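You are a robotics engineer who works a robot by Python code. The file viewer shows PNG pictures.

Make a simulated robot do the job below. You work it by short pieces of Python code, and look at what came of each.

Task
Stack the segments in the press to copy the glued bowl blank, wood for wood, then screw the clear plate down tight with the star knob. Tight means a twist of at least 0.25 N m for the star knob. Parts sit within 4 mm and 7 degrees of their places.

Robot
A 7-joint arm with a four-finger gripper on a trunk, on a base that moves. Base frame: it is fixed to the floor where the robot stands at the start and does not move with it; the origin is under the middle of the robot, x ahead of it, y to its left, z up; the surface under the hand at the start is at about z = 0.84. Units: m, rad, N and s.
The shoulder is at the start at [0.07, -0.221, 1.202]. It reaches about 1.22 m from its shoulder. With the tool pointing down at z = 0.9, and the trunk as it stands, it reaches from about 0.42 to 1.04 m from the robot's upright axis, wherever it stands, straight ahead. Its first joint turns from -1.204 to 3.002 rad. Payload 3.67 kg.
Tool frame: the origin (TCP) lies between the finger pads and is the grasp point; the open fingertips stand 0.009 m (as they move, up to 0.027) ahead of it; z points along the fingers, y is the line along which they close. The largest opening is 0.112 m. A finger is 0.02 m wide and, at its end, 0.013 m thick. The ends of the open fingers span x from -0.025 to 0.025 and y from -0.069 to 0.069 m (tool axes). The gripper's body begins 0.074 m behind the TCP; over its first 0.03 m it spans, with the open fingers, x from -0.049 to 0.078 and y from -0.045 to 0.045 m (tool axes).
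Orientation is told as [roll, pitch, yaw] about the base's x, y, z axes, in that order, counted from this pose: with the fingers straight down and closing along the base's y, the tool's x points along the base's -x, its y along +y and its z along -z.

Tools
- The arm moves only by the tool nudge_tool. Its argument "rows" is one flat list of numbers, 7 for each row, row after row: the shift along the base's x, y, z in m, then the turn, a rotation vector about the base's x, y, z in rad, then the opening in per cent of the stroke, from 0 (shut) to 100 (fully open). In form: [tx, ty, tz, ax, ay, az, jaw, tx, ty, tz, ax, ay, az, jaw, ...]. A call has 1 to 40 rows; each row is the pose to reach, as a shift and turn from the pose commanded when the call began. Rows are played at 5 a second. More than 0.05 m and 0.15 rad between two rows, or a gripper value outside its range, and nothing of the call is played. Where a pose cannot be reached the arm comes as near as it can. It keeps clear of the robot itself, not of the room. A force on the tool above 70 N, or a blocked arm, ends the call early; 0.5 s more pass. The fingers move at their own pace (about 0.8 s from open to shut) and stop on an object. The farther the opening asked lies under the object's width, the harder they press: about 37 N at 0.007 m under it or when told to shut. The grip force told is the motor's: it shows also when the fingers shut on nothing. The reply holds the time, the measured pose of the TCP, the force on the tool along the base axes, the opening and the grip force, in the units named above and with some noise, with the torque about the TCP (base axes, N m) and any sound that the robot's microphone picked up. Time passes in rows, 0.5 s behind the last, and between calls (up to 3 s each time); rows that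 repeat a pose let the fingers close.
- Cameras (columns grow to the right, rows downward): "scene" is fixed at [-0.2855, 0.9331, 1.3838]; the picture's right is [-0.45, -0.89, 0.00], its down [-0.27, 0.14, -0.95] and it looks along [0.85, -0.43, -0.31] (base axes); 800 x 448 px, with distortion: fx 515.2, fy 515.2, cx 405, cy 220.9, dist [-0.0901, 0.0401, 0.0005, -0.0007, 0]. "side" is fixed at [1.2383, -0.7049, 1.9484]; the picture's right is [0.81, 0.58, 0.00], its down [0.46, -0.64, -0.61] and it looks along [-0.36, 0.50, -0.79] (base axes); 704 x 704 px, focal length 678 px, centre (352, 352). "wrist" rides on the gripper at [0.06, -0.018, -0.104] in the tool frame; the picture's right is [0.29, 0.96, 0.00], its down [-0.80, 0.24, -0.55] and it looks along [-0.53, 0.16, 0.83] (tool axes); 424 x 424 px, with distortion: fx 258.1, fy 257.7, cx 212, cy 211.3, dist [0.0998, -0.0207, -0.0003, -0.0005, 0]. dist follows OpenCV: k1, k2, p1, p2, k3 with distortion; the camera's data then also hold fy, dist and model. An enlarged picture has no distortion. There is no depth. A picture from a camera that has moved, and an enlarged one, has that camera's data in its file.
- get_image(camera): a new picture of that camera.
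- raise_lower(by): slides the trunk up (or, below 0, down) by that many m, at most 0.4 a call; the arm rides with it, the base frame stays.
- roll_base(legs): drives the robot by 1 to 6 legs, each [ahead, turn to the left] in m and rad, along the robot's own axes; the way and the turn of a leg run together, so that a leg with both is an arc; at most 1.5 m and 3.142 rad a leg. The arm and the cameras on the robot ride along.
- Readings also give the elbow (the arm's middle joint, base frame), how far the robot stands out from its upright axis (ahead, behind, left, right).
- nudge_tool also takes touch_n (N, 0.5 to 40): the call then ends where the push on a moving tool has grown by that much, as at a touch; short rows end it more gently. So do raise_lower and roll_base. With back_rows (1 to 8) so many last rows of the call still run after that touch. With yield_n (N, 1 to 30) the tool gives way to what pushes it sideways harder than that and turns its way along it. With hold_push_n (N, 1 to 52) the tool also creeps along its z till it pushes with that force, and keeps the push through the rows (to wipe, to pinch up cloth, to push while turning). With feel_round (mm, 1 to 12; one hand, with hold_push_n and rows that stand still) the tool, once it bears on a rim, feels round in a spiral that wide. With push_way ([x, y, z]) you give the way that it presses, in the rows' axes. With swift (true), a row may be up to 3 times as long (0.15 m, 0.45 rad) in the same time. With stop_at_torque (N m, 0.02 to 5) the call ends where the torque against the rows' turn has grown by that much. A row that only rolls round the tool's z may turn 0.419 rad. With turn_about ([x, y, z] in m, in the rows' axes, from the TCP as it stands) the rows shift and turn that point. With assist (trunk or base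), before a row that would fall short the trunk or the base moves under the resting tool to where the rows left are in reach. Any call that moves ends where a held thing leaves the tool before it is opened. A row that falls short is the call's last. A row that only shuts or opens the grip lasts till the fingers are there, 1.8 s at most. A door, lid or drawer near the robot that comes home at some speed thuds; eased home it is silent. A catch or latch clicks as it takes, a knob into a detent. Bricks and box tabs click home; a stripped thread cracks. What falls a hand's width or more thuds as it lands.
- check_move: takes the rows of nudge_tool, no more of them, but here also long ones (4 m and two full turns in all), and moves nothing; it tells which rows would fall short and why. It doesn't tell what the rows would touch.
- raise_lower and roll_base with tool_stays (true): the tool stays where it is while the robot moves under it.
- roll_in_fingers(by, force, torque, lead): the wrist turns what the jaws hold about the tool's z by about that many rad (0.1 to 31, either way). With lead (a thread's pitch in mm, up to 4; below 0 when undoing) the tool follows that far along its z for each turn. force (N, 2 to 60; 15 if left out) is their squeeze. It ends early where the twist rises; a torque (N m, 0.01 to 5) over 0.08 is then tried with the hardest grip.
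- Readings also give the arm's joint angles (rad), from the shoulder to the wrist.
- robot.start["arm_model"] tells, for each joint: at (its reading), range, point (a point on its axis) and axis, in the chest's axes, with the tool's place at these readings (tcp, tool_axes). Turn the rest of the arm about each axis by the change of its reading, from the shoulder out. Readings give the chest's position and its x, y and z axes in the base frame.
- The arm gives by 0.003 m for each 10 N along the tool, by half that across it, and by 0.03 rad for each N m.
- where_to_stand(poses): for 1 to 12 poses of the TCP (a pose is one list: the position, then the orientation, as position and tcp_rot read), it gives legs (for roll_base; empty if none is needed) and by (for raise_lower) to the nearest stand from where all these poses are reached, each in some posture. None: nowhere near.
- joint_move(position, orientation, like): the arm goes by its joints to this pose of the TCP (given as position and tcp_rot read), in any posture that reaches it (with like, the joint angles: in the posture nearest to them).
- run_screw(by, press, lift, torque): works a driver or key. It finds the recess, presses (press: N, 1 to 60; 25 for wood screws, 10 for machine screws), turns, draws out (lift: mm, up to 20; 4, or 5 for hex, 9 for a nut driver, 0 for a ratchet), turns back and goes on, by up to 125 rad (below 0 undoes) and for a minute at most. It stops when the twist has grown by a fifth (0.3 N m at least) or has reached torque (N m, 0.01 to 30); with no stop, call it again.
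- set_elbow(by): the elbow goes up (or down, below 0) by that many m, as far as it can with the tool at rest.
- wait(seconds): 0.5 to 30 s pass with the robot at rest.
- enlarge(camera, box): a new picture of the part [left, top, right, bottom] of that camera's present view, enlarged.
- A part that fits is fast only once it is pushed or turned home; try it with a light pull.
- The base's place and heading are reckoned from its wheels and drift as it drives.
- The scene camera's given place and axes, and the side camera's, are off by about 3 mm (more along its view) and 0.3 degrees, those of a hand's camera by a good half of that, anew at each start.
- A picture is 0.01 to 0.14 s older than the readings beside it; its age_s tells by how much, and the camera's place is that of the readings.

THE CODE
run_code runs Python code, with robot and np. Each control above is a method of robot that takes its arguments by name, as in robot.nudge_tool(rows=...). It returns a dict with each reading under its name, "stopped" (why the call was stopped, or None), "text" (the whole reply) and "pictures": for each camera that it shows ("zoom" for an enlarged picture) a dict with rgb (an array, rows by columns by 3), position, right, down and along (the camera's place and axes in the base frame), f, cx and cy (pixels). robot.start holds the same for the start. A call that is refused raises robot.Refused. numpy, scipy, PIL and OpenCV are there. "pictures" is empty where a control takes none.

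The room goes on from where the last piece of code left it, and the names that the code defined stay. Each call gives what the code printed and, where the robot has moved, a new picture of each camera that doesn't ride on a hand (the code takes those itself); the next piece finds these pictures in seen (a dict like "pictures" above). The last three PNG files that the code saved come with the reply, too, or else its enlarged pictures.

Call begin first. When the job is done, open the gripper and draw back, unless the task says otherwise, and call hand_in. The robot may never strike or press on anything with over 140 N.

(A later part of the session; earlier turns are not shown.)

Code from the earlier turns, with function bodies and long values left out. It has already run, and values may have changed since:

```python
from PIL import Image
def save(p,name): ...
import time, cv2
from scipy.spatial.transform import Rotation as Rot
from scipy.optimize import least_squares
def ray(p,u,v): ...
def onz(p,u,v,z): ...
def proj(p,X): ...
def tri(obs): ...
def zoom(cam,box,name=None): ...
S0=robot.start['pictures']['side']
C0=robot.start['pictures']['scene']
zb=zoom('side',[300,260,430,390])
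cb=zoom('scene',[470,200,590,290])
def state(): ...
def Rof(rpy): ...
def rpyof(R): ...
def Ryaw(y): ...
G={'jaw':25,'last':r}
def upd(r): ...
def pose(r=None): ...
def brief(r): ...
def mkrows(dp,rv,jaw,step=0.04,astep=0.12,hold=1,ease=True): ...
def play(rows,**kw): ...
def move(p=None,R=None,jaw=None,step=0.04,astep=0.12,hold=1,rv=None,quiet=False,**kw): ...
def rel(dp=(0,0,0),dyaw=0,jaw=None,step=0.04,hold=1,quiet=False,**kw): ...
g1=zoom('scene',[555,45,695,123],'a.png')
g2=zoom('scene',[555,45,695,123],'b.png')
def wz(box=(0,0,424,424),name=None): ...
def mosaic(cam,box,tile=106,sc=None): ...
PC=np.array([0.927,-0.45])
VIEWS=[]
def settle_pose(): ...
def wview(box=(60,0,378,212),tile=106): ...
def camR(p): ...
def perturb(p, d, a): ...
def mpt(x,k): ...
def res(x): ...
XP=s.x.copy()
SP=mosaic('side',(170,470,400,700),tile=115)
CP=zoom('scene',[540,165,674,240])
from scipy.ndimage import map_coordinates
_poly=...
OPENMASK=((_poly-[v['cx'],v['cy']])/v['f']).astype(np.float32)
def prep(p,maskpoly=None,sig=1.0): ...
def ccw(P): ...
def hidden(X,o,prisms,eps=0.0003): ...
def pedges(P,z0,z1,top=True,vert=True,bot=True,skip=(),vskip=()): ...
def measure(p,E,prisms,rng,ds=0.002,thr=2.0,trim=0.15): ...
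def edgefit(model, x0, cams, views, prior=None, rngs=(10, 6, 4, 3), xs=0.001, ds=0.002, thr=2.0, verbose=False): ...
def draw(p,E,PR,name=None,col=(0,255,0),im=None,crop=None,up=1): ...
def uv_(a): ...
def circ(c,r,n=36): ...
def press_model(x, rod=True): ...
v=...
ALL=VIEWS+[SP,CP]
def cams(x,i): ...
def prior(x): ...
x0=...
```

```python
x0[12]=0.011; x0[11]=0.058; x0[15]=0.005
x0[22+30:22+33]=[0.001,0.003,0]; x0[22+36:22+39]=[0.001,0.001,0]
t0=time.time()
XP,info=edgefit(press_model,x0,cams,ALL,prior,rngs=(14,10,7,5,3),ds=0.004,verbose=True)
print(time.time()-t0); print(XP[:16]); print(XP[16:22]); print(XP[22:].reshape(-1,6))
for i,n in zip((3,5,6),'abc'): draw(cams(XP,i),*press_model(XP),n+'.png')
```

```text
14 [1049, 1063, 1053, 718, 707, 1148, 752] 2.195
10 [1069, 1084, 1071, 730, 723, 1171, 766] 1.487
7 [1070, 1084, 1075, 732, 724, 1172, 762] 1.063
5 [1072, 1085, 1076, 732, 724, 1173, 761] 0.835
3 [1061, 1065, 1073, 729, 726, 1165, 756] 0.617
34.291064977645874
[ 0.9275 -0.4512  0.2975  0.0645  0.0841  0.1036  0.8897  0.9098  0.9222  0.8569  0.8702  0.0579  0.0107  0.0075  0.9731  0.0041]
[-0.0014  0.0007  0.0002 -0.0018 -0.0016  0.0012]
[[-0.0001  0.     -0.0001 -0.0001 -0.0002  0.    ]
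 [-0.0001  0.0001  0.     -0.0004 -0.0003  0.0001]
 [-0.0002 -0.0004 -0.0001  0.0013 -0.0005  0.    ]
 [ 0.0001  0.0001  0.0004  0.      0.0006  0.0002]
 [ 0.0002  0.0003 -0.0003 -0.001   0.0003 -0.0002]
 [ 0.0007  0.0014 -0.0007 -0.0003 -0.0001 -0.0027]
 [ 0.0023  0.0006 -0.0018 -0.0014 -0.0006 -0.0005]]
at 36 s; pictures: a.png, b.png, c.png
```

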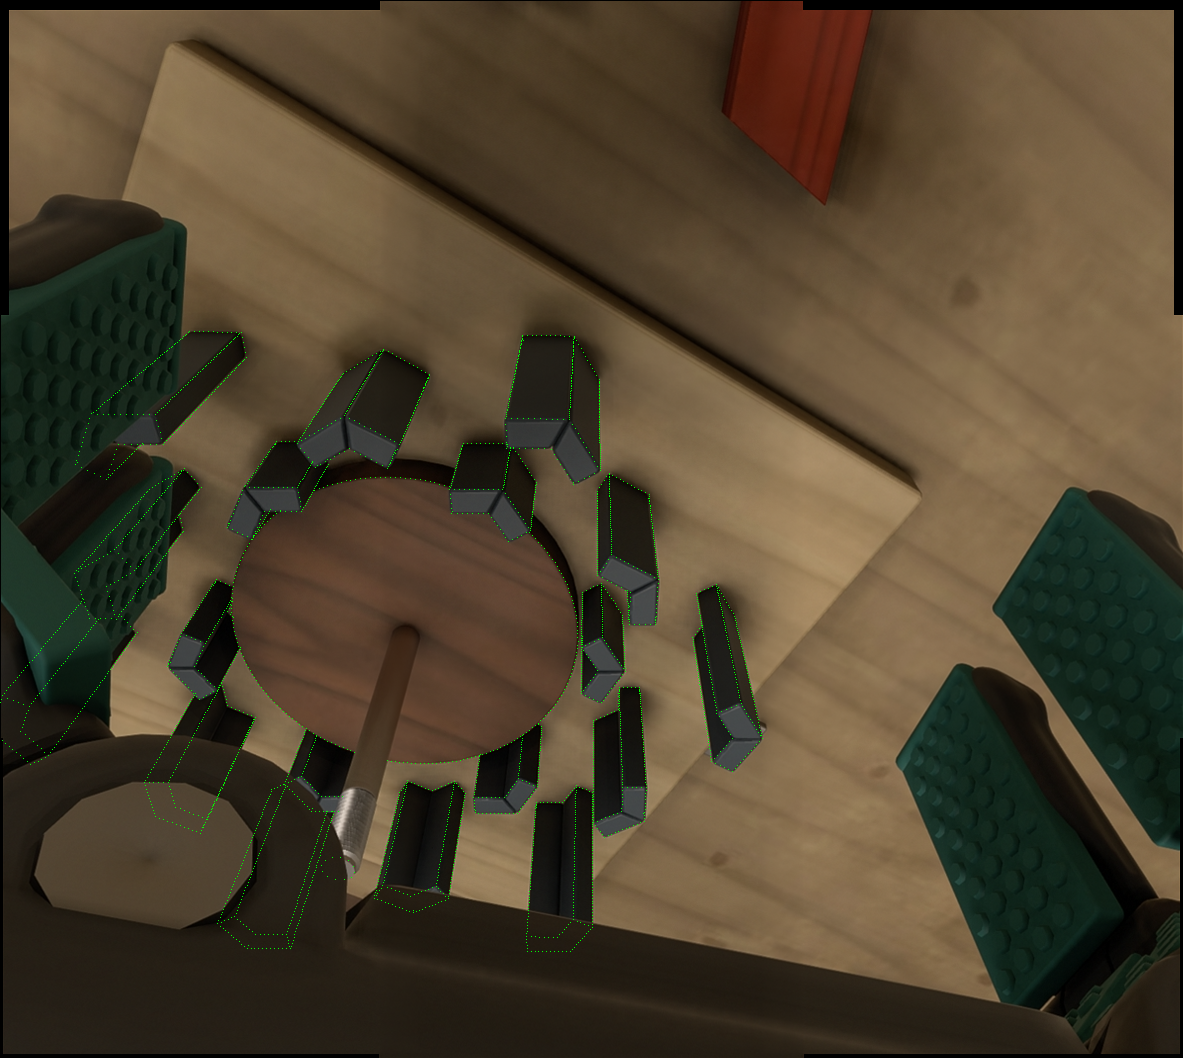

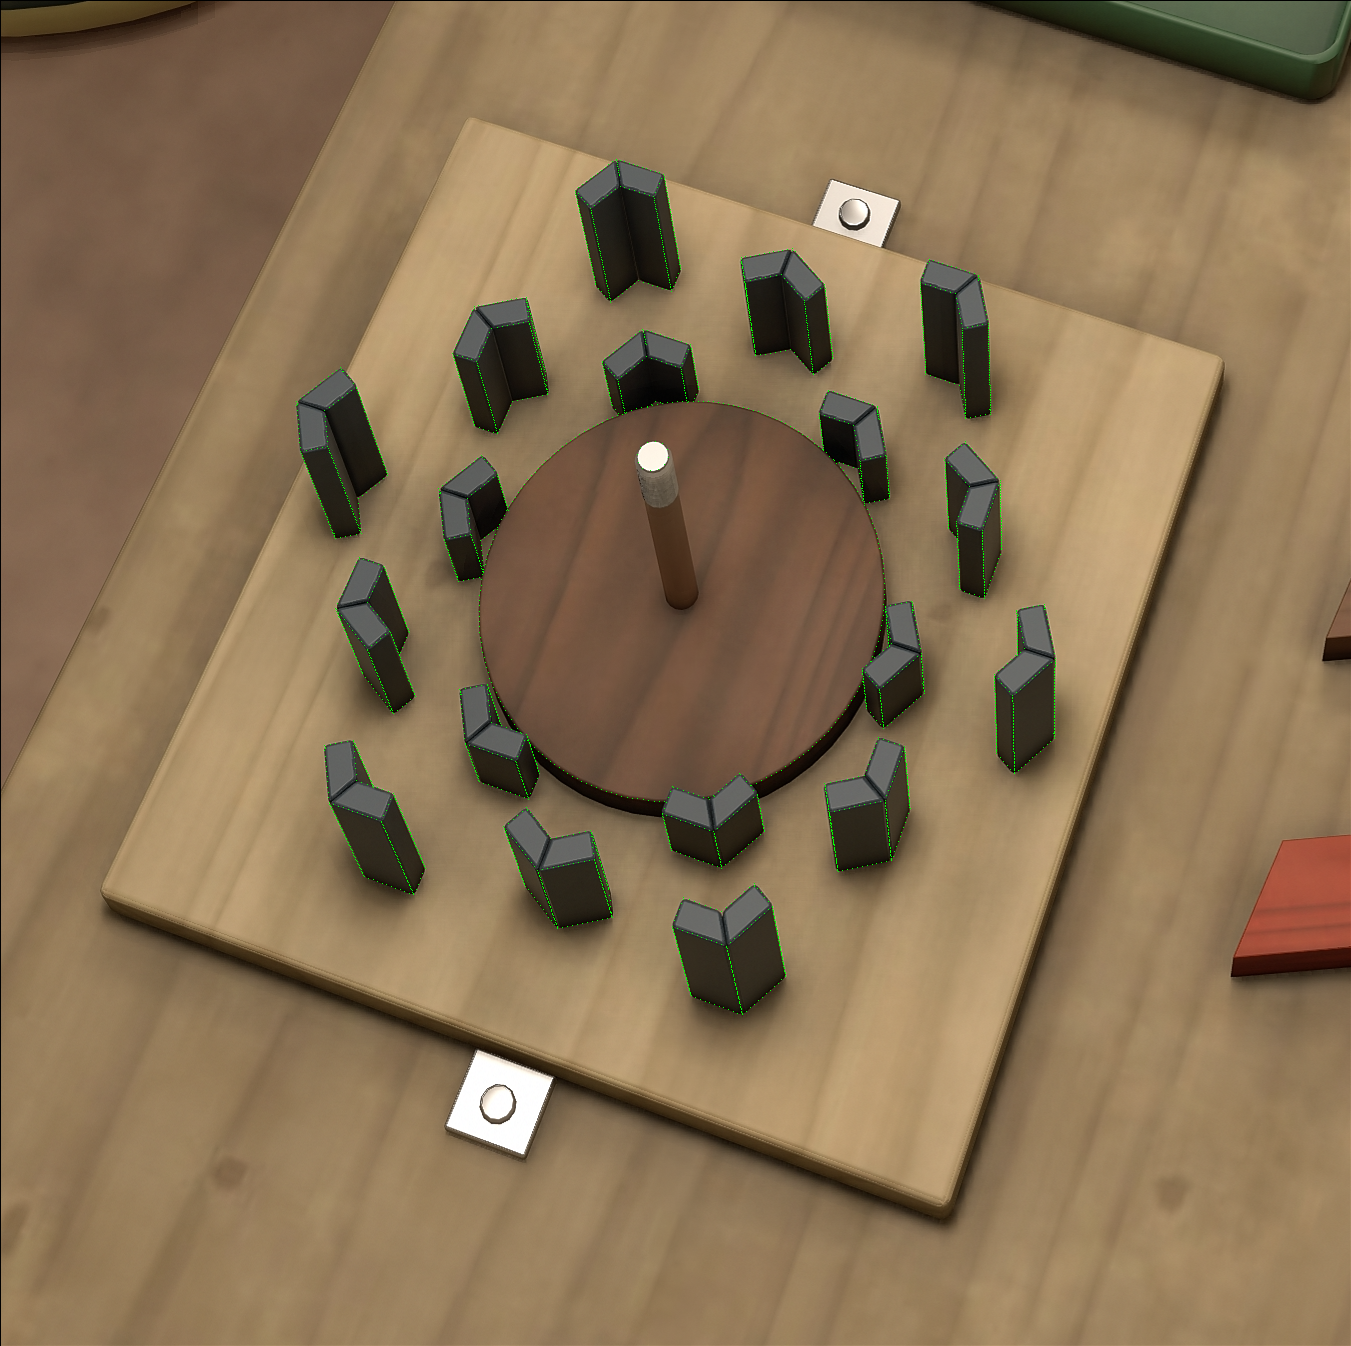

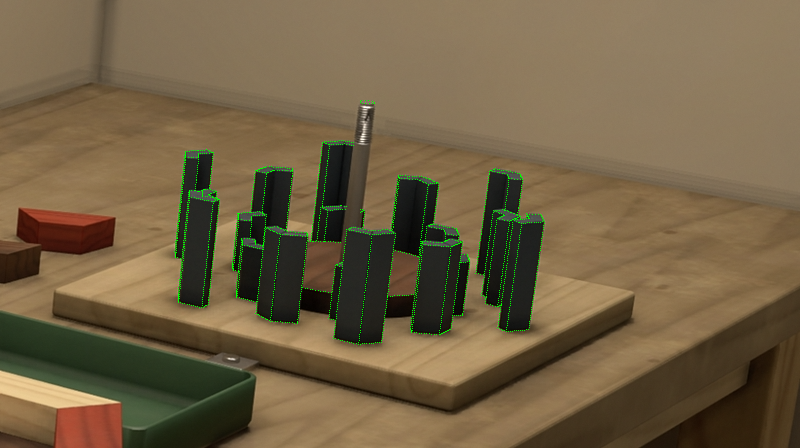

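```python
HE=XP[16:22].copy(); SE=XP[22+30:28+30].copy(); CE=XP[22+36:28+36].copy()
def wcam(v): return perturb(v,HE[:3],HE[3:])
BC=np.array([0.7365,0.036]); BV=[]
for i,yw in enumerate([0.3,-1.6]):
    R=Ryaw(yw)
    p=np.r_[BC,1.10]+R@np.array([0.02,0.0,0])
    move(p,R)
    BV.append(prep(wview((53,0,371,265)),OPENMASK)); save(BV[-1],'abc'[i]+'.png')
```

```text
t 39.4 pos [0.7183, 0.0293, 1.0989] rot [0.003, 0.0, 0.297] F [0.0, 0.4, -0.3] T [0.01, -0.02, -0.02] w 0.1119 gf 0.1 stop None {}
t 43.9 pos [0.7368, 0.0551, 1.1001] rot [-0.001, 0.0, -1.596] F [-0.2, -0.3, 0.3] T [-0.01, -0.02, 0.04] w 0.1121 gf 0.1 stop None {}
at 44 s; pictures: scene, side, a.png, b.png
```

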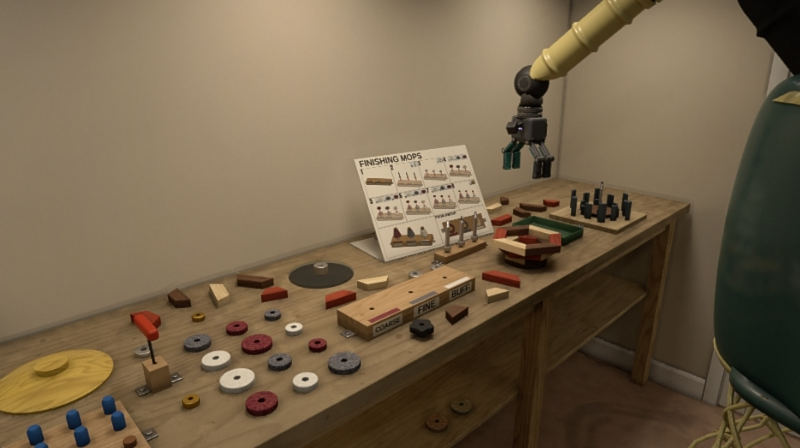

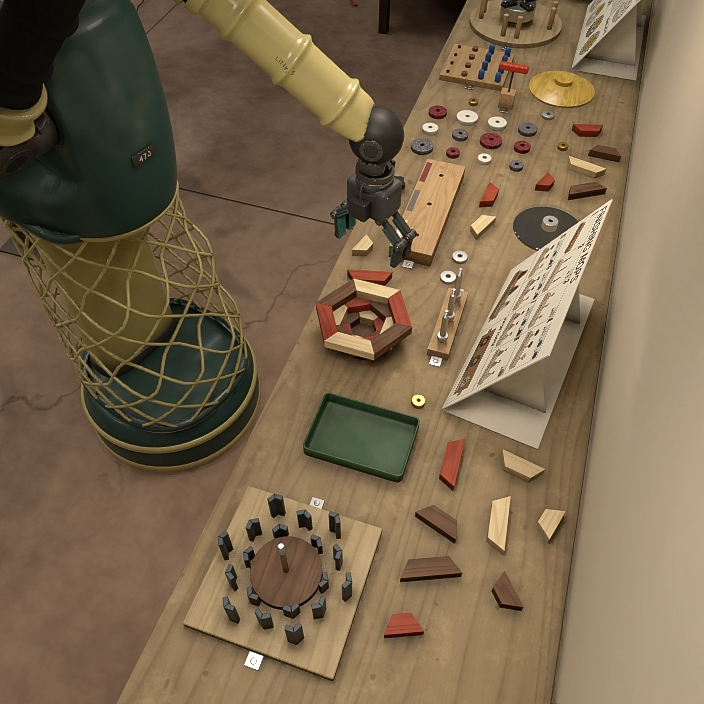

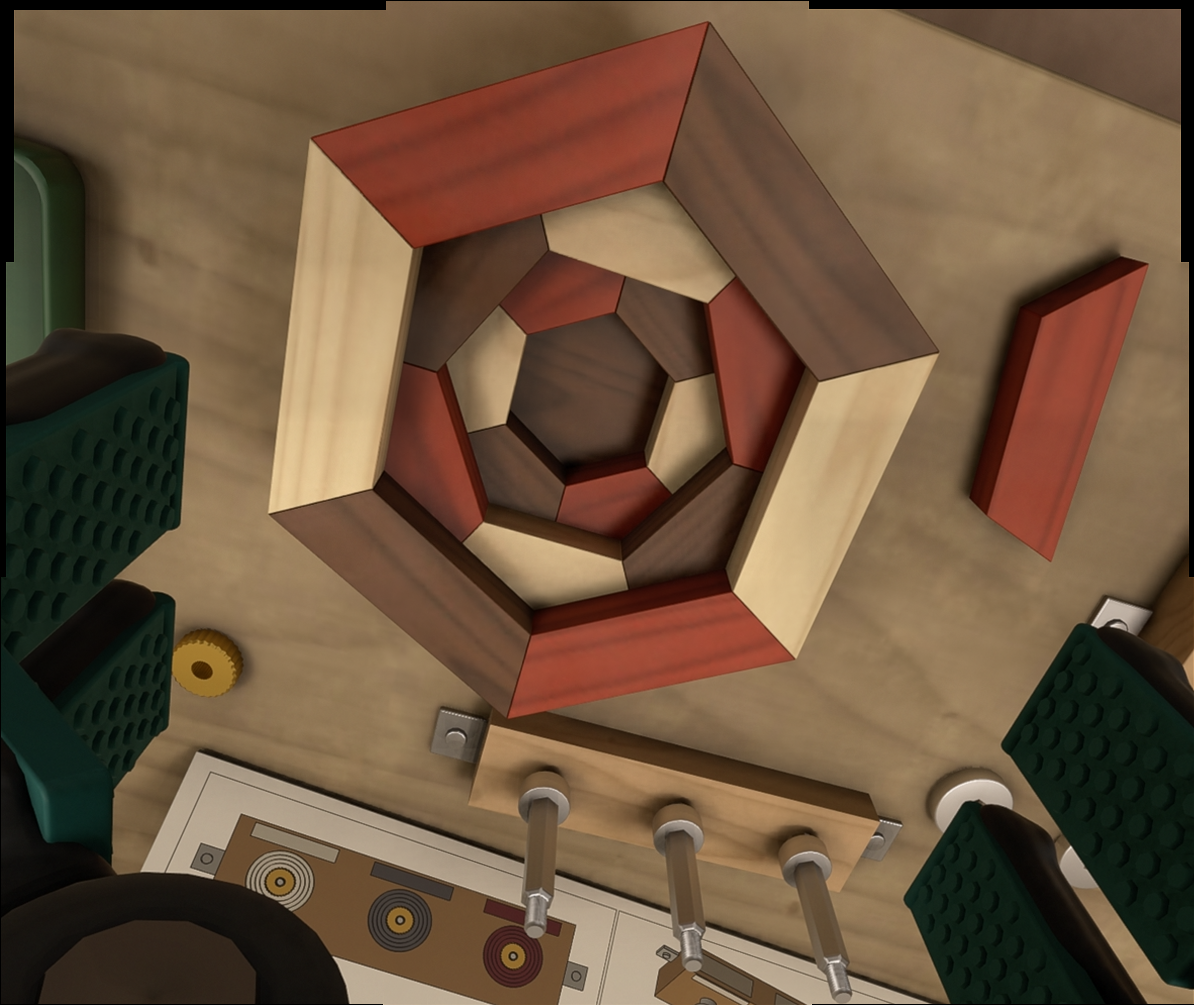

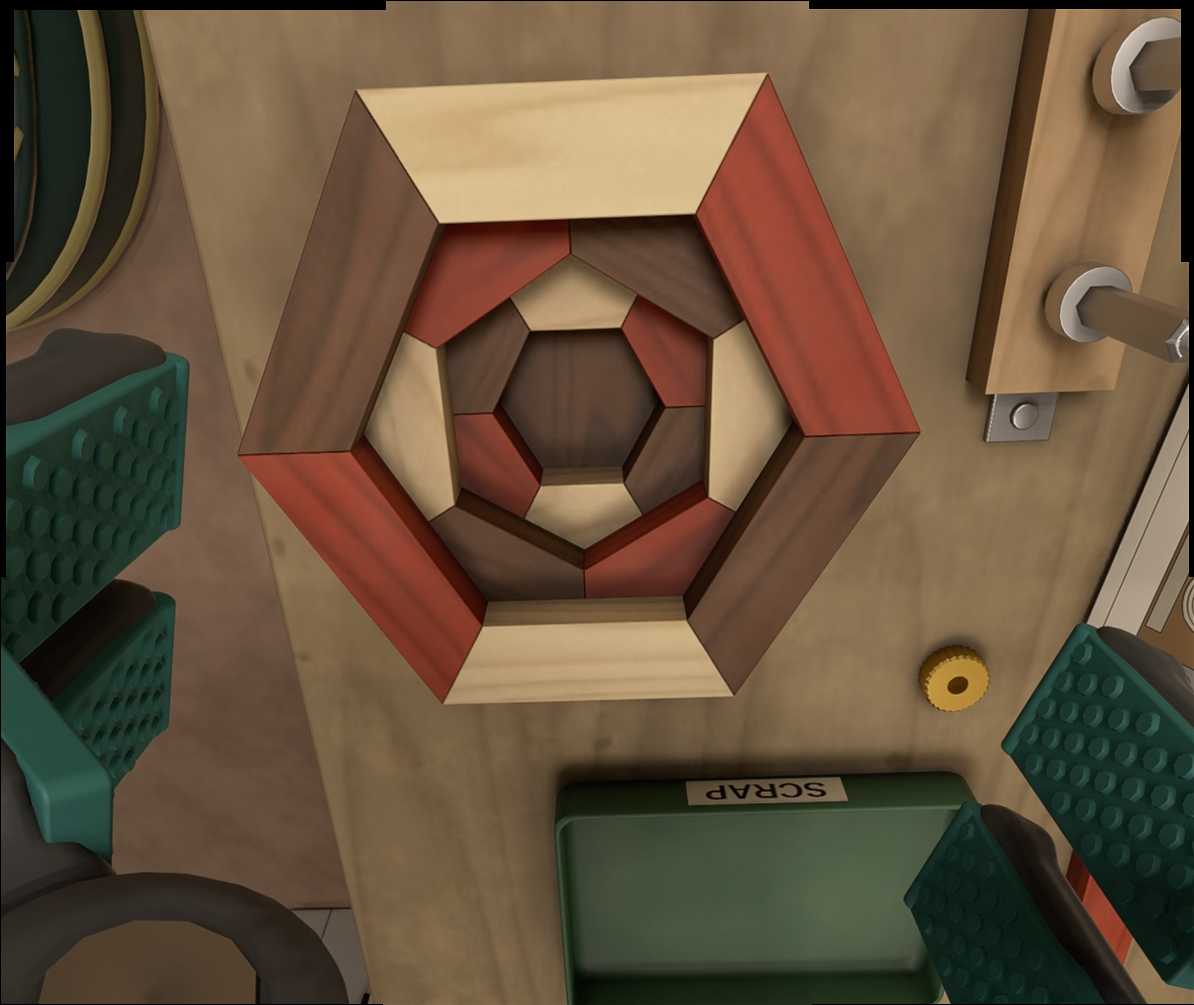

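```python
def segpoly(c,a,Ro,Ri):
    # trapezoid of a ring with centre c, outward normal angle a
    return np.array([c+Ro*uv_(a-np.pi/6),c+Ro*uv_(a+np.pi/6),c+Ri*uv_(a+np.pi/6),c+Ri*uv_(a-np.pi/6)])
def blank_model(x):
    E=[];PR=[]
    for ring in range(3):
        for k in range(6):
            a=x[2]+np.pi/3*k+(0 if ring==1 else np.pi/6); P=segpoly(x[:2],a,x[3+ring],x[6+ring])
            z0=x[9]+ring*x[10]; z1=z0+x[10]
            PR.append((P,z0,z1)); E+=pedges(P,z0,z1,skip=(3,),vskip=(0,3),bot=False)+pedges(P,z0,z1,top=False,vert=False,skip=(1,3))
    return E,PR
BALL=BV+[prep(zb),prep(cb)]
def bcams(x,i):
    e=x[11+6*i:17+6*i]+[HE,HE,SE,CE][i]; return perturb(BALL[i],e[:3],e[3:])
def bprior(x):
    e=x[11:].reshape(-1,6); return 3*np.r_[(e[:2,:3]/0.0003).ravel(),(e[:2,3:]/0.001).ravel(),(e[2:,:3]/0.002).ravel(),(e[2:,3:]/0.002).ravel()]
for uvp in [(357,91),(767,73),(919,432),(735,696),(444,704),(238,455),(440,224),(696,215)]: print(onz(wcam(BV[1]),*uvp,0.914))
pts=[onz(wcam(BV[1]),*q,0.914) for q in [(357,91),(767,73),(919,432),(735,696),(444,704),(238,455)]]; c=np.mean(pts,0)[:2]
x0=np.r_[c,0.2975,0.063,0.083,0.1025,0.029,0.049,0.069,0.854,0.02,np.zeros(24)]
XB,info=edgefit(blank_model,x0,bcams,BALL,bprior,rngs=(14,10,7,4,3),ds=0.004,verbose=True)
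print(XB[:11],XB[11:].reshape(-1,6))
for i,n in zip((1,2,3),'abc'): draw(bcams(XB,i),*blank_model(XB),n+'.png')
```

```text
[0.6611 0.1056 0.914 ]
[0.7581 0.1359 0.914 ]
[0.8325 0.0665 0.914 ]
[ 0.8106 -0.0328  0.914 ]
[ 0.7134 -0.0628  0.914 ]
[0.6383 0.0063 0.914 ]
[0.6861 0.0824 0.914 ]
[0.751  0.1023 0.914 ]
14 [654, 646, 670, 586] 1.667
10 [643, 635, 655, 573] 1.022
7 [643, 635, 657, 575] 0.732
4 [643, 635, 657, 574] 0.477
3 [641, 635, 655, 569] 0.423
[0.7358 0.0352 0.2989 0.0635 0.0828 0.1027 0.029  0.0486 0.0683 0.8536 0.0199] [[ 0.0004 -0.      0.0002 -0.0003  0.0013  0.0004]
 [-0.      0.0004  0.0001 -0.0015 -0.0001  0.0003]
 [ 0.0003  0.0002 -0.0012  0.     -0.0001  0.0001]
 [ 0.0002 -0.0002 -0.0004  0.0005 -0.0003  0.0002]]
at 44 s; pictures: a.png, b.png, c.png
```

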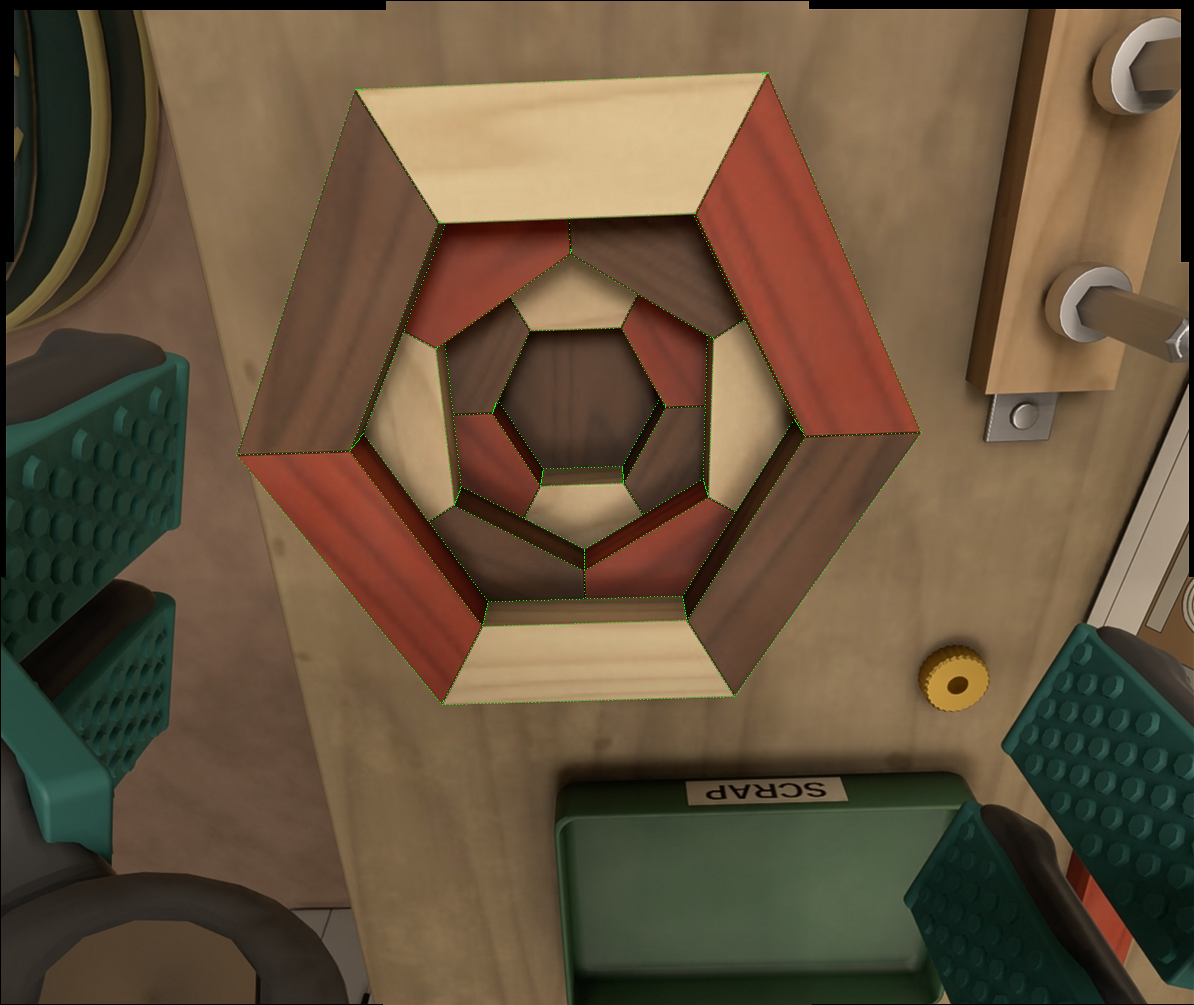

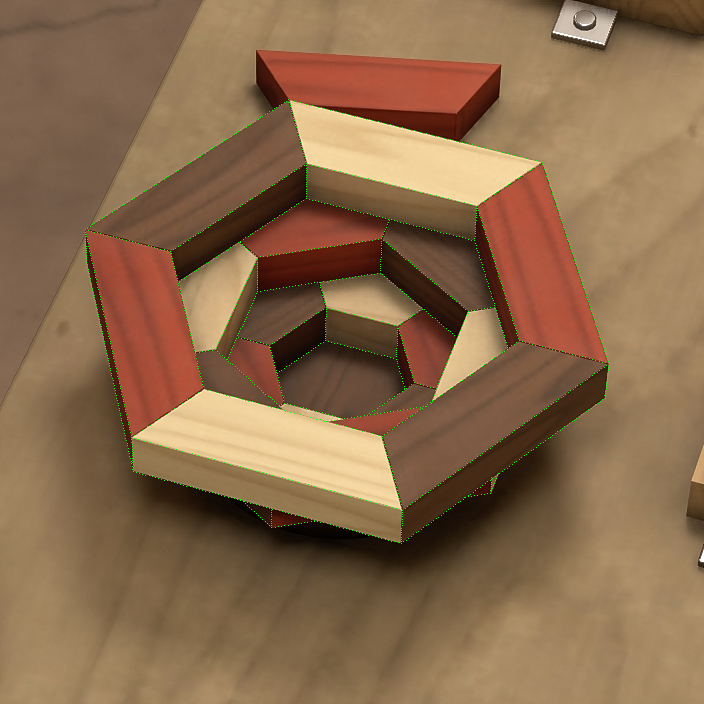

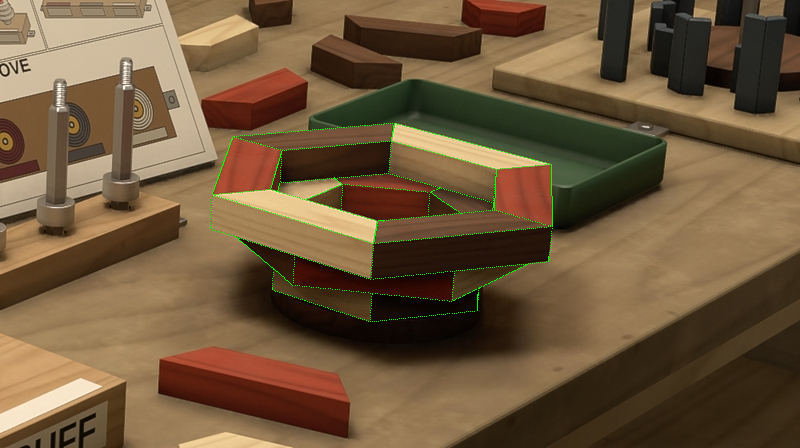

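```python
ZT=0.8416; HS=0.020
AP=[0.040,0.057,0.074]
def segloc(size,short=0.0,w=0.030):
    # local frame: origin mid of centre line, +x outward normal
    h=lambda r:(AP[size]+r)*np.tan(np.pi/6)-short
    return np.array([[w/2,-h(w/2)],[w/2,h(w/2)],[-w/2,h(-w/2)],[-w/2,-h(-w/2)]])
def rot2(a): return np.array([[np.cos(a),-np.sin(a)],[np.sin(a),np.cos(a)]])
SEG0={'r3a':(370,274),'m1a':(363,243),'w1a':(383,208),'r2a':(489,192),'m2a':(483,223),'r1a':(545,180),'w3a':(587,188),'m3a':(587,164),'w2a':(604,151),'r2b':(587,128),'r3b':(453,462),'m2b':(523,463),'w2b':(437,521),'m3b':(499,522),'m1b':(551,522),'w3b':(431,567),'w1b':(507,590),'r1b':(404,623)}
def coarse(p,size,xy,z,rad=0.008,angs=None,st=0.001):
    im=p['_im']; gx=cv2.Sobel(im,cv2.CV_32F,1,0)/8; gy=cv2.Sobel(im,cv2.CV_32F,0,1)/8
    Jxx=cv2.GaussianBlur((gx*gx).sum(2),(0,0),1.5);Jyy=cv2.GaussianBlur((gy*gy).sum(2),(0,0),1.5);Jxy=cv2.GaussianBlur((gx*gy).sum(2),(0,0),1.5)
    L=segloc(size); best=(-1,)
    g=np.arange(-rad,rad+1e-6,st); D=np.array([(a,b) for a in g for b in g])
    H,W=Jxx.shape
    for a in (np.radians(np.arange(0,360,3)) if angs is None else angs):
        P=L@rot2(a).T+xy; sc=0
        for i in range(4):
            A,B=P[i],P[(i+1)%4]; pts=A+(B-A)*np.linspace(.08,.92,10)[:,None]
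            X=(pts[None]+D[:,None]).reshape(-1,2); uv=proj(p,np.c_[X,np.full(len(X),z)])
            e=proj(p,[np.r_[A,z],np.r_[B,z]]); d=e[1]-e[0]; d/=np.linalg.norm(d); n=np.array([-d[1],d[0]])
            u=uv[:,0].astype(int).clip(0,W-1);v=uv[:,1].astype(int).clip(0,H-1)
            q=np.maximum(n[0]**2*Jxx[v,u]+2*n[0]*n[1]*Jxy[v,u]+n[1]**2*Jyy[v,u]-(d[0]**2*Jxx[v,u]+2*d[0]*d[1]*Jxy[v,u]+d[1]**2*Jyy[v,u]),0)**0.25*p['_ok'][v,u]
            sc=sc+q.reshape(len(D),-1).mean(1)
        j=np.argmax(sc)
        if sc[j]>best[0]: best=(sc[j],*(xy+D[j]),a)
    return np.array(best[1:])
def seg_model(size,x,z0=ZT,short=0,w=0.03):
    P=segloc(size,short,w)@rot2(x[2]).T+x[:2]
    return pedges(P,z0,z0+HS),[(P,z0,z0+HS)]
move([0.55,-0.25,1.2],Ryaw(-0.5))
SEG={};ims=[]
for n,(u,v) in SEG0.items():
    size=int(n[1])-1
    p=perturb(prep(zoom('side',[u-59,v-59,u+59,v+59])),SE[:3],SE[3:])
    xi=coarse(p,size,onz(S0,u,v,0.86)[:2],ZT+HS)
    x,info=edgefit(lambda x:seg_model(size,x,ZT,x[3],x[4]),np.r_[xi,0,0.03],lambda x,i:p,[p],rngs=(7,5,3))
    SEG[n]=x[:3]; print(n,x[:2],np.degrees(x[2]).round(1),(x[3:]*1000).round(2),info['n'],round(info['rms'],2))
    im=draw(p,*seg_model(size,x),crop=(152,152,552,552)); im=cv2.resize(im,(266,266),interpolation=cv2.INTER_AREA); cv2.putText(im,n,(5,20),0,0.7,(255,255,255),2); ims.append(im)
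Image.fromarray(np.vstack([np.hstack(ims[i*6:i*6+6]) for i in range(3)])).save('a.png')
print('card',tri([(S0,612,200),(C0,354,158)]),tri([(S0,560,405),(C0,466,146)]))
```

```text
t 48.2 pos [0.5505, -0.2479, 1.1993] rot [-0.002, 0.001, -0.503] F [0.3, 0.0, 0.2] T [0.01, -0.02, -0.01] w 0.1114 gf 0.1 stop None {}
r3a [0.6551 0.1743] 121.4 [ 0.63 29.54] [184] 0.39
m1a [0.589 0.249] 182.5 [ 0.39 29.57] [136] 0.32
w1a [0.5528 0.3806] 204.0 [ 0.51 29.81] [138] 0.39
r2a [0.7366 0.5814] 191.9 [ 0.59 29.7 ] [167] 0.32
m2a [0.7724 0.4726] 355.7 [ 0.51 29.75] [166] 0.32
r1a [0.828 0.709] 178.0 [ 0.5  29.45] [140] 0.32
w3a [0.9187 0.74  ] 319.5 [ 0.54 29.47] [211] 0.41
m3a [0.8814 0.8229] 93.9 [ 0.49 29.77] [218] 0.31
w2a [0.8982 0.9158] 286.0 [ 0.48 29.53] [157] 0.38
r2b [0.8205 0.9826] 122.0 [ 0.56 29.32] [190] 0.33
r3b [ 1.0393 -0.1172] 19.1 [ 0.71 29.95] [207] 0.34
m2b [ 1.1454 -0.0544] 95.9 [ 0.45 29.63] [182] 0.17
w2b [ 1.0815 -0.2264] 268.6 [ 0.6  29.58] [157] 0.34
m3b [ 1.1639 -0.1708] 21.7 [ 0.59 29.69] [197] 0.34
m1b [ 1.2336 -0.1191] -0.6 [ 0.48 29.83] [165] 0.36
w3b [ 1.1108 -0.3067] 310.8 [ 0.44 29.62] [188] 0.22
w1b [ 1.23   -0.2711] 56.6 [ 0.39 29.72] [142] 0.29
r1b [ 1.1237 -0.4073] 310.7 [ 0.38 29.67] [131] 0.24
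card (array([1.0474, 0.412 , 1.1073]), [array([ 1.2, -1. ]), array([0.7, 0.7])]) (array([ 1.1692, -0.0507,  1.0847]), [array([ 5.6, -2.8]), array([2.4, 1.3])])
at 48 s; pictures: scene, side, a.png
```

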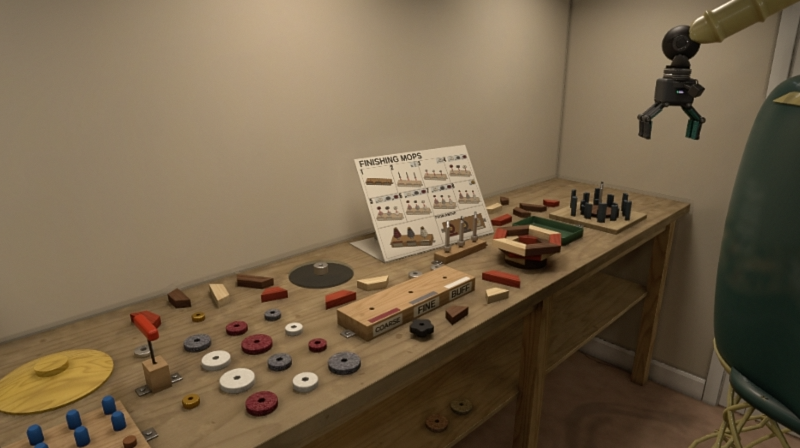

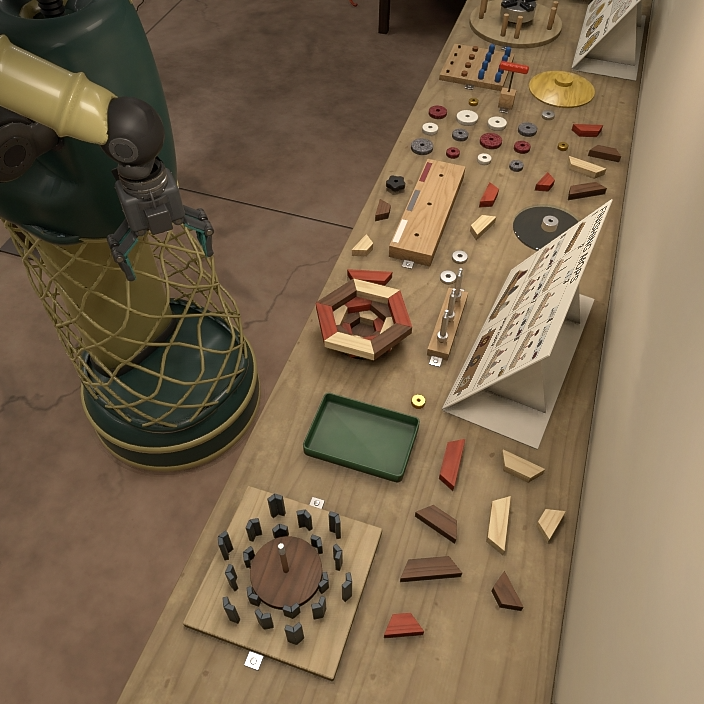

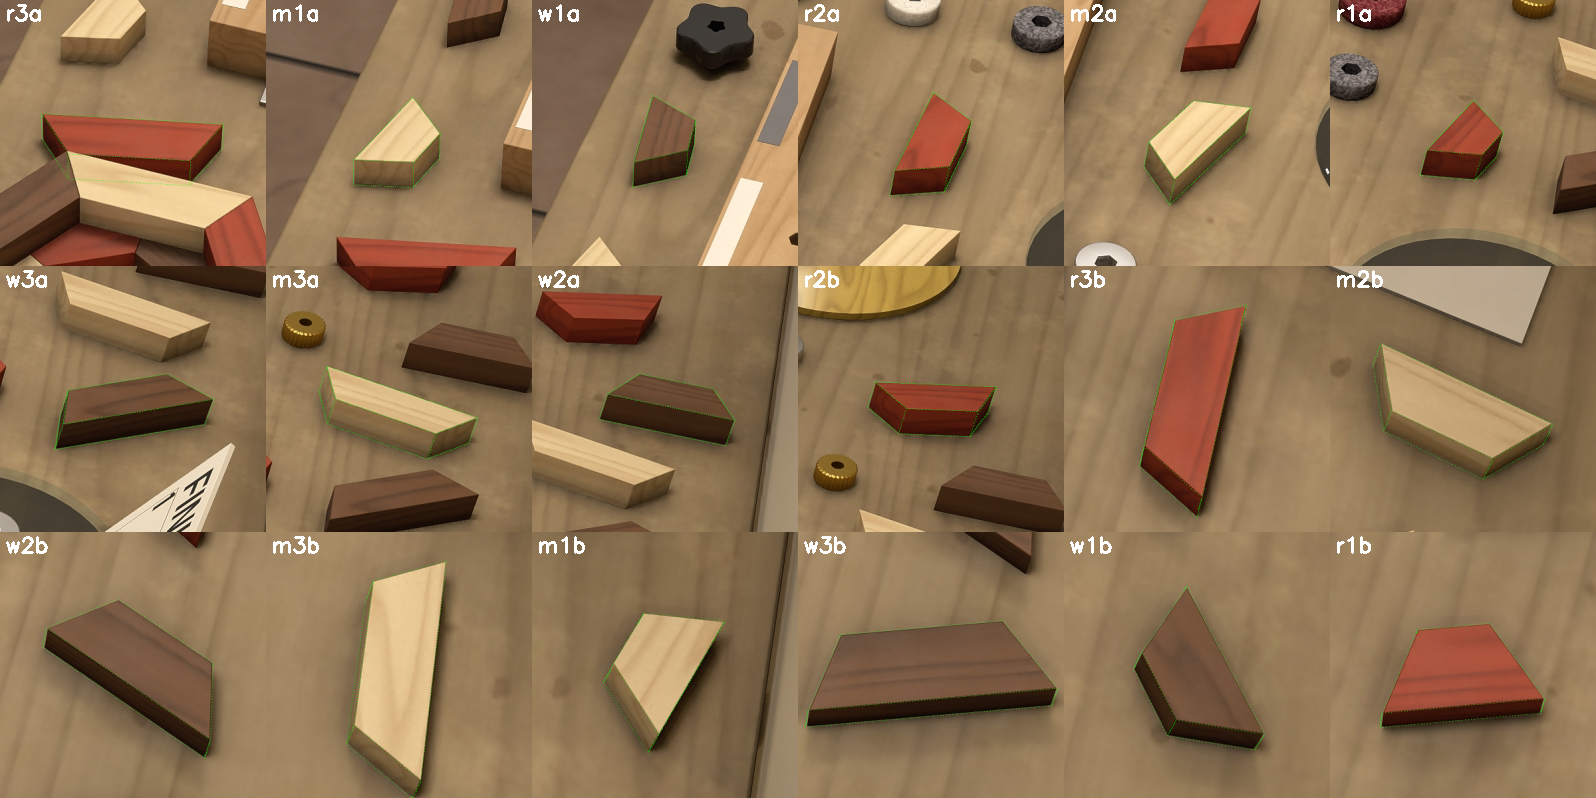

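```python
NV=uv_(0.2975); TV=uv_(0.2975+np.pi/2)
def nt(X): return np.array([X[:2]@NV,X[:2]@TV,*X[2:]])
g1c=perturb(g1,CE[:3],CE[3:]); tp=np.array([0.6966,-0.2189,1.2547]); tR=Rof([-0.002,0.003,-0.862])
def ontool(p,u,v,ax,val,tp,tR):
    o,d=ray(p,u,v); o=tR.T@(o-tp); d=tR.T@d; return (o+d*(val-o[ax])/d[ax])*1000
for n,uv in dict(padL=(315,400),padR=(380,400),tipL=(298,420),tipR=(394,424),backL=(286,408),backR=(407,411),knL=(280,315),knR=(438,318),prL=(289,265),prR=(442,268),bkL=(293,199),bkR=(454,201),bodyL=(285,185),bodyR=(468,187),palm=(372,207),padendL=(311,418),padendR=(381,421)).items():
    print(n,ontool(g1c,*uv,0,0.025,tp,tR).round(1))
g2c=perturb(g2,CE[:3],CE[3:]); tp2=np.array([0.6966,-0.2195,1.2552]); tR2=Rof([0.002,-0.007,0.699])
for n,uv in dict(a=(289,410),b=(339,412),c=(355,412),d=(404,414),k1=(299,316),k2=(351,317),k3=(366,318),k4=(417,319),box=(269,180),cam=(545,155),cam2=(579,114)).items():
    print(n,ontool(g2c,*uv,1,0.027 if len(n)<3 else 0,tp2,tR2).round(1))
za=zoom('side',[430,180,640,470],'a.png'); zb2=zoom('scene',[340,135,520,270],'b.png'); zc=zoom('scene',[480,150,620,228],'c.png')
```

```text
padL [25.  15.1 19.5]
padR [ 25.  -14.3  18.3]
tipL [25.  21.7 29.4]
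tipR [ 25.  -22.   29.5]
backL [25.  27.9 23.8]
backR [ 25.  -27.   23.1]
knL [ 25.   35.7 -20.7]
knR [ 25.  -35.2 -21.3]
prL [ 25.   34.3 -44.4]
prR [ 25.  -34.  -44.5]
bkL [ 25.   36.  -75.3]
bkR [ 25.  -35.4 -75.4]
bodyL [ 25.   40.3 -81.8]
bodyR [ 25.  -40.6 -81.8]
palm [ 25.    0.2 -72.1]
padendL [25.  15.9 28.2]
padendR [ 25.  -16.   28.3]
a [-26.3  27.   25.3]
b [-3.4 27.  25.1]
c [ 3.8 27.  24.8]
d [25.9 27.  24.6]
k1 [-27.3  27.  -19.8]
k2 [ -3.8  27.  -20.2]
k3 [  3.  27. -20.]
k4 [ 25.7  27.  -20.4]
box [-49.8   0.  -82.4]
cam [ 71.5   0.  -96.2]
cam2 [  83.4    0.  -114.9]
at 48 s; pictures: a.png, b.png, c.png
```

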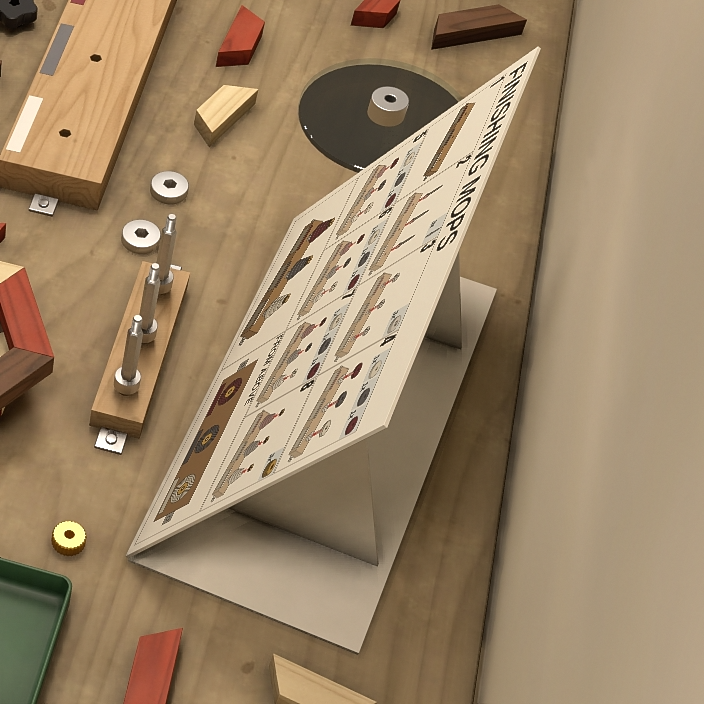

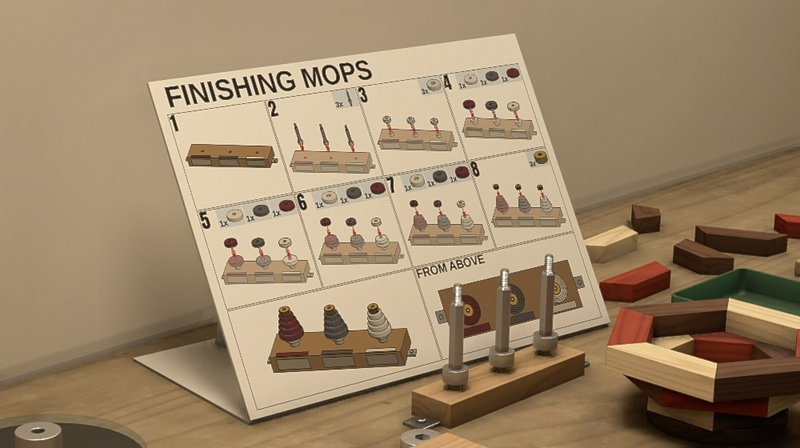

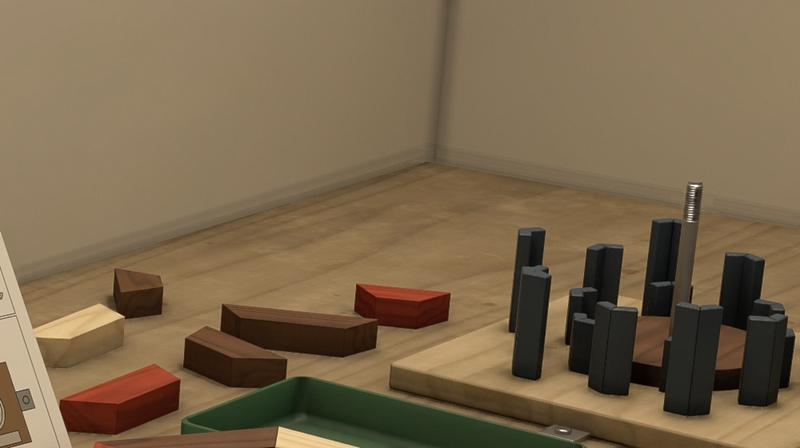

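```python
A_=perturb(za,SE[:3],SE[3:]);B_=perturb(zb2,CE[:3],CE[3:]);C_=perturb(zc,CE[:3],CE[3:])
for o in ([(A_,540,47),(B_,149,82)],[(A_,387,427),(B_,514,34)],[(A_,127,555),(B_,609,324)],[(A_,497,289),(B_,133,357)]):
    X,e=tri(o); print(nt(X),e)
print('card base',nt(onz(A_,359,652,ZT)),nt(onz(A_,291,220,ZT)))
print('bench back',[nt(onz(A_,u,v,ZT)) for u,v in[(575,0),(527,345),(473,704)]])
print('corner',nt(onz(C_,433,162,ZT)),[nt(onz(C_,u,v,ZT)) for u,v in[(0,280),(200,222),(700,208)]])
for n in SEG: print(n,nt(SEG[n][:2]),round((np.degrees(SEG[n][2]-0.2975)+180)%360-180))
AM=robot.start['arm_model']; AX=np.array(AM['axis']);PT=np.array(AM['point']);Q0=np.array(AM['at']);RG=np.array(AM['range'])
def fk(q):
    R=np.eye(3);t=np.zeros(3);pts=[];axs=[]
    for i in range(7):
        pts.append(R@PT[i]+t);axs.append(R@AX[i])
        Ri=Rot.from_rotvec(AX[i]/np.linalg.norm(AX[i])*(q[i]-Q0[i])).as_matrix(); t=t+R@(PT[i]-Ri@PT[i]); R=R@Ri
    return R@np.array(AM['tcp'])+t,R@np.array(AM['tool_axes']).T,np.array(pts),np.array(axs)
r=G['last']; p,R,pts,_=fk(r['joint angles']); print(p+r['chest position'],r['position'],pts[3]+r['chest position'],r['elbow'])
print(np.linalg.norm(PT[3]-PT[1]),np.linalg.norm(PT[5]-PT[3]))
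```

```text
[1.1211 0.0884 1.1038] [array([-0.8,  0.7]), array([-0.6, -0.7])]
[ 1.0648 -0.3265  1.1028] [array([-0.7,  0.4]), array([-0.4, -0.3])]
[ 0.9148 -0.3031  0.8427] [array([-0.5,  0.1]), array([-0.4, -0.2])]
[1.1622 0.0836 0.8421] [array([-0.,  0.]), array([ 0. , -0.1])]
card base [ 1.105  -0.3306  0.8416] [0.9696 0.1104 0.8416]
bench back [array([1.1936, 0.5297, 0.8416]), array([1.195 , 0.0252, 0.8416]), array([ 1.1931, -0.3475,  0.8416])]
corner [ 1.1794 -1.1488  0.8416] [array([ 1.2004, -0.5988,  0.8416]), array([ 1.1977, -0.8404,  0.8416]), array([ 0.9532, -1.1575,  0.8416])]
r3a [ 0.6774 -0.0254] 104
m1a [0.6361 0.0654] 165
w1a [0.6401 0.2019] -173
r2a [0.8746 0.3399] 175
m2a [0.877  0.2254] -21
r1a [0.9995 0.4351] 161
w3a [1.0952 0.4382] -58
m3a [1.0839 0.5284] 77
w2a [1.1272 0.6122] -91
r2b [1.0725 0.6989] 105
r3b [ 0.9593 -0.4167] 2
m2b [ 1.0791 -0.3878] 79
w2b [ 0.9676 -0.5334] -108
m3b [ 1.0627 -0.5045] 5
m1b [ 1.1445 -0.4755] -18
w3b [ 0.9721 -0.6189] -66
w1b [ 1.0965 -0.6198] 40
r1b [ 0.9549 -0.7188] -66
[ 0.5521 -0.2461  1.2004] [0.5505, -0.2479, 1.1993] [ 0.1884 -0.4727  1.6413] [0.1875, -0.4716, 1.6403]
0.5213030884236156 0.4813900809115203
at 48 s; pictures: none, as the robot has not moved
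```

```python
r=upd(robot.roll_base(legs=[[0,0.478],[0.225,0],[0,0.08]])); print(r['text'])
```

```text
t: 52.1
position: [0.7977, 0.19, 1.2003]
tcp_rot: [-0.002, -0.002, 0.06]
force: [1.5, 0.9, -1.5]
ft_torque: [-0.01, 0.03, 0.0]
gripper_width: 0.1114
grip_force: 0.1
joint angles: [2.958, 0.525, 0.295, 2.176, -0.656, -1.037, 1.112]
elbow: [0.6116, -0.1956, 1.6448]
trunk travel left (down, up): [-0.649, 0.191]
robot x, y, heading: [0.203, 0.1035, 0.565]
stands out: [0.619, 0.28, 0.3, 0.563]
chest position: [0.1995, 0.1051, 1.2006]
chest axes: [[0.8465, 0.5324, -0.0006], [-0.5324, 0.8465, 0.0], [0.0005, 0.0003, 1.0]]
at 52 s; pictures: scene, side
```

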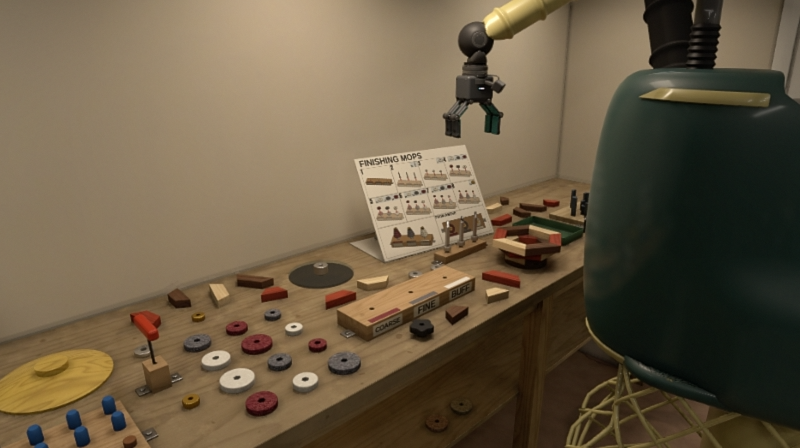

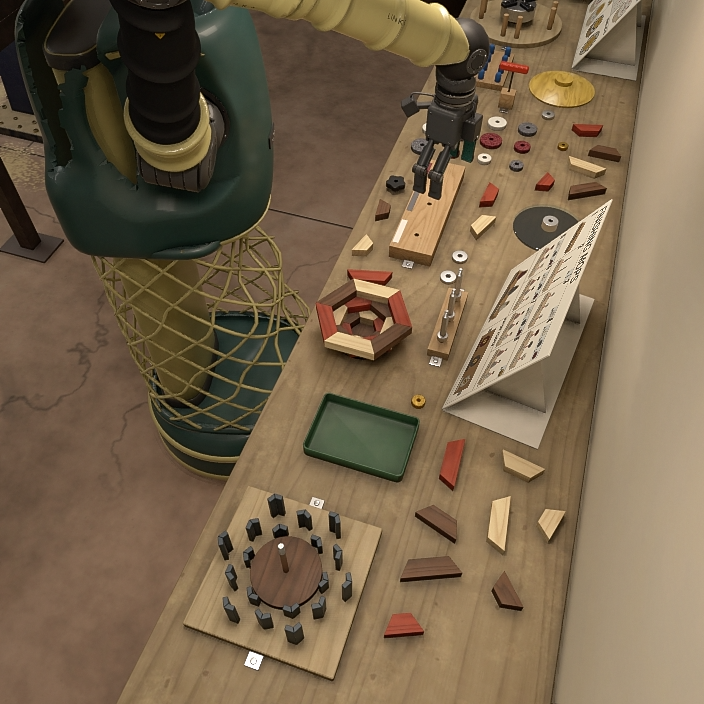

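```python
def chk(p,R,rv=None):
    p0,Rc=pose(); rv=Rot.from_matrix(R@Rc.T).as_rotvec() if rv is None else rv
    return robot.check_move(rows=[*map(float,np.array(p)-p0),*map(float,rv),G['jaw']])['text']
def go(p,R,jaw=None,rv=None,**kw):
    t=chk(p,R,rv)
    if not t.startswith('every row'): raise RuntimeError(t)
    r=move(p,R,jaw,rv=rv,**kw)
    if r['stopped']: raise RuntimeError(r['text'])
    return r
def jq(): print('q',G['last']['joint angles'],'elbow',G['last']['elbow'],'chest z',G['last']['chest position'][2])
PW=XP[:16].copy()
def press_at(pose3,dz=0):
    x=PW.copy(); x[:3]=pose3; x[[6,7,8,9,10,14]]+=dz; return x
def xform(model,x,c0):
    # rigid move of a static model: dx,dy,dyaw,dz about c0
    E,PR=model; R=rot2(x[2])
    E=np.array(E).copy(); E[...,:2]=(E[...,:2]-c0)@R.T+c0+x[:2]; E[...,2]+=x[3]
    return E,[((P-c0)@R.T+c0+x[:2],a+x[3],b+x[3]) for P,a,b in PR]
PMOD=press_model(PW); PMOD=(np.array(PMOD[0]),PMOD[1])
def locate(v,mod,c0,x0=(0,0,0,0),rngs=(24,14,8,5,3),ds=0.005):
    # x: dx,dy,dyaw,dz, + small camera tilt
    cam=lambda x,i:perturb(v,HE[:3],HE[3:]+np.r_[x[4:7]])
    x,info=edgefit(lambda x:xform(mod,x,c0),np.r_[x0,0,0,0],cam,[v],lambda x:3*x[4:7]/0.001,rngs=rngs,ds=ds)
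    return x,info,cam(x,0)
go([0.80,-0.2,1.17],Ryaw(-0.3)); jq()
R=Ryaw(-0.6); go(np.r_[PC,1.08]+R@np.array([0.025,0,0]),R); jq()
v=prep(wview((106,0,318,212)),OPENMASK)
x,info,c=locate(v,PMOD,PW[:2]); print(x,info['n'],info['rms'])
draw(c,*xform(PMOD,x,PW[:2]),'a.png');
```

```text
t 57.1 pos [0.7999, -0.2002, 1.1697] rot [0.0, -0.001, -0.303] F [0.0, 0.6, 0.1] T [0.0, -0.03, 0.03] w 0.1114 gf 0.1 stop None {}
q [1.883, 1.899, 1.777, 2.281, -1.307, -2.012, 1.295] elbow [0.5352, -0.5412, 1.1801] chest z 1.2129
t 60.1 pos [0.9063, -0.4359, 1.0809] rot [-0.001, 0.002, -0.597] F [0.1, 0.2, 0.4] T [0.04, 0.01, -0.03] w 0.1119 gf 0.0 stop None {}
q [1.593, 2.068, 1.77, 1.901, -1.527, -1.778, 0.993] elbow [0.4473, -0.5598, 1.2183] chest z 1.2147
[0.0015 0.0022 0.0026 0.0006 0.     0.0002 0.0001] [903] 0.6001594772548129
at 61 s; pictures: scene, side, a.png
```

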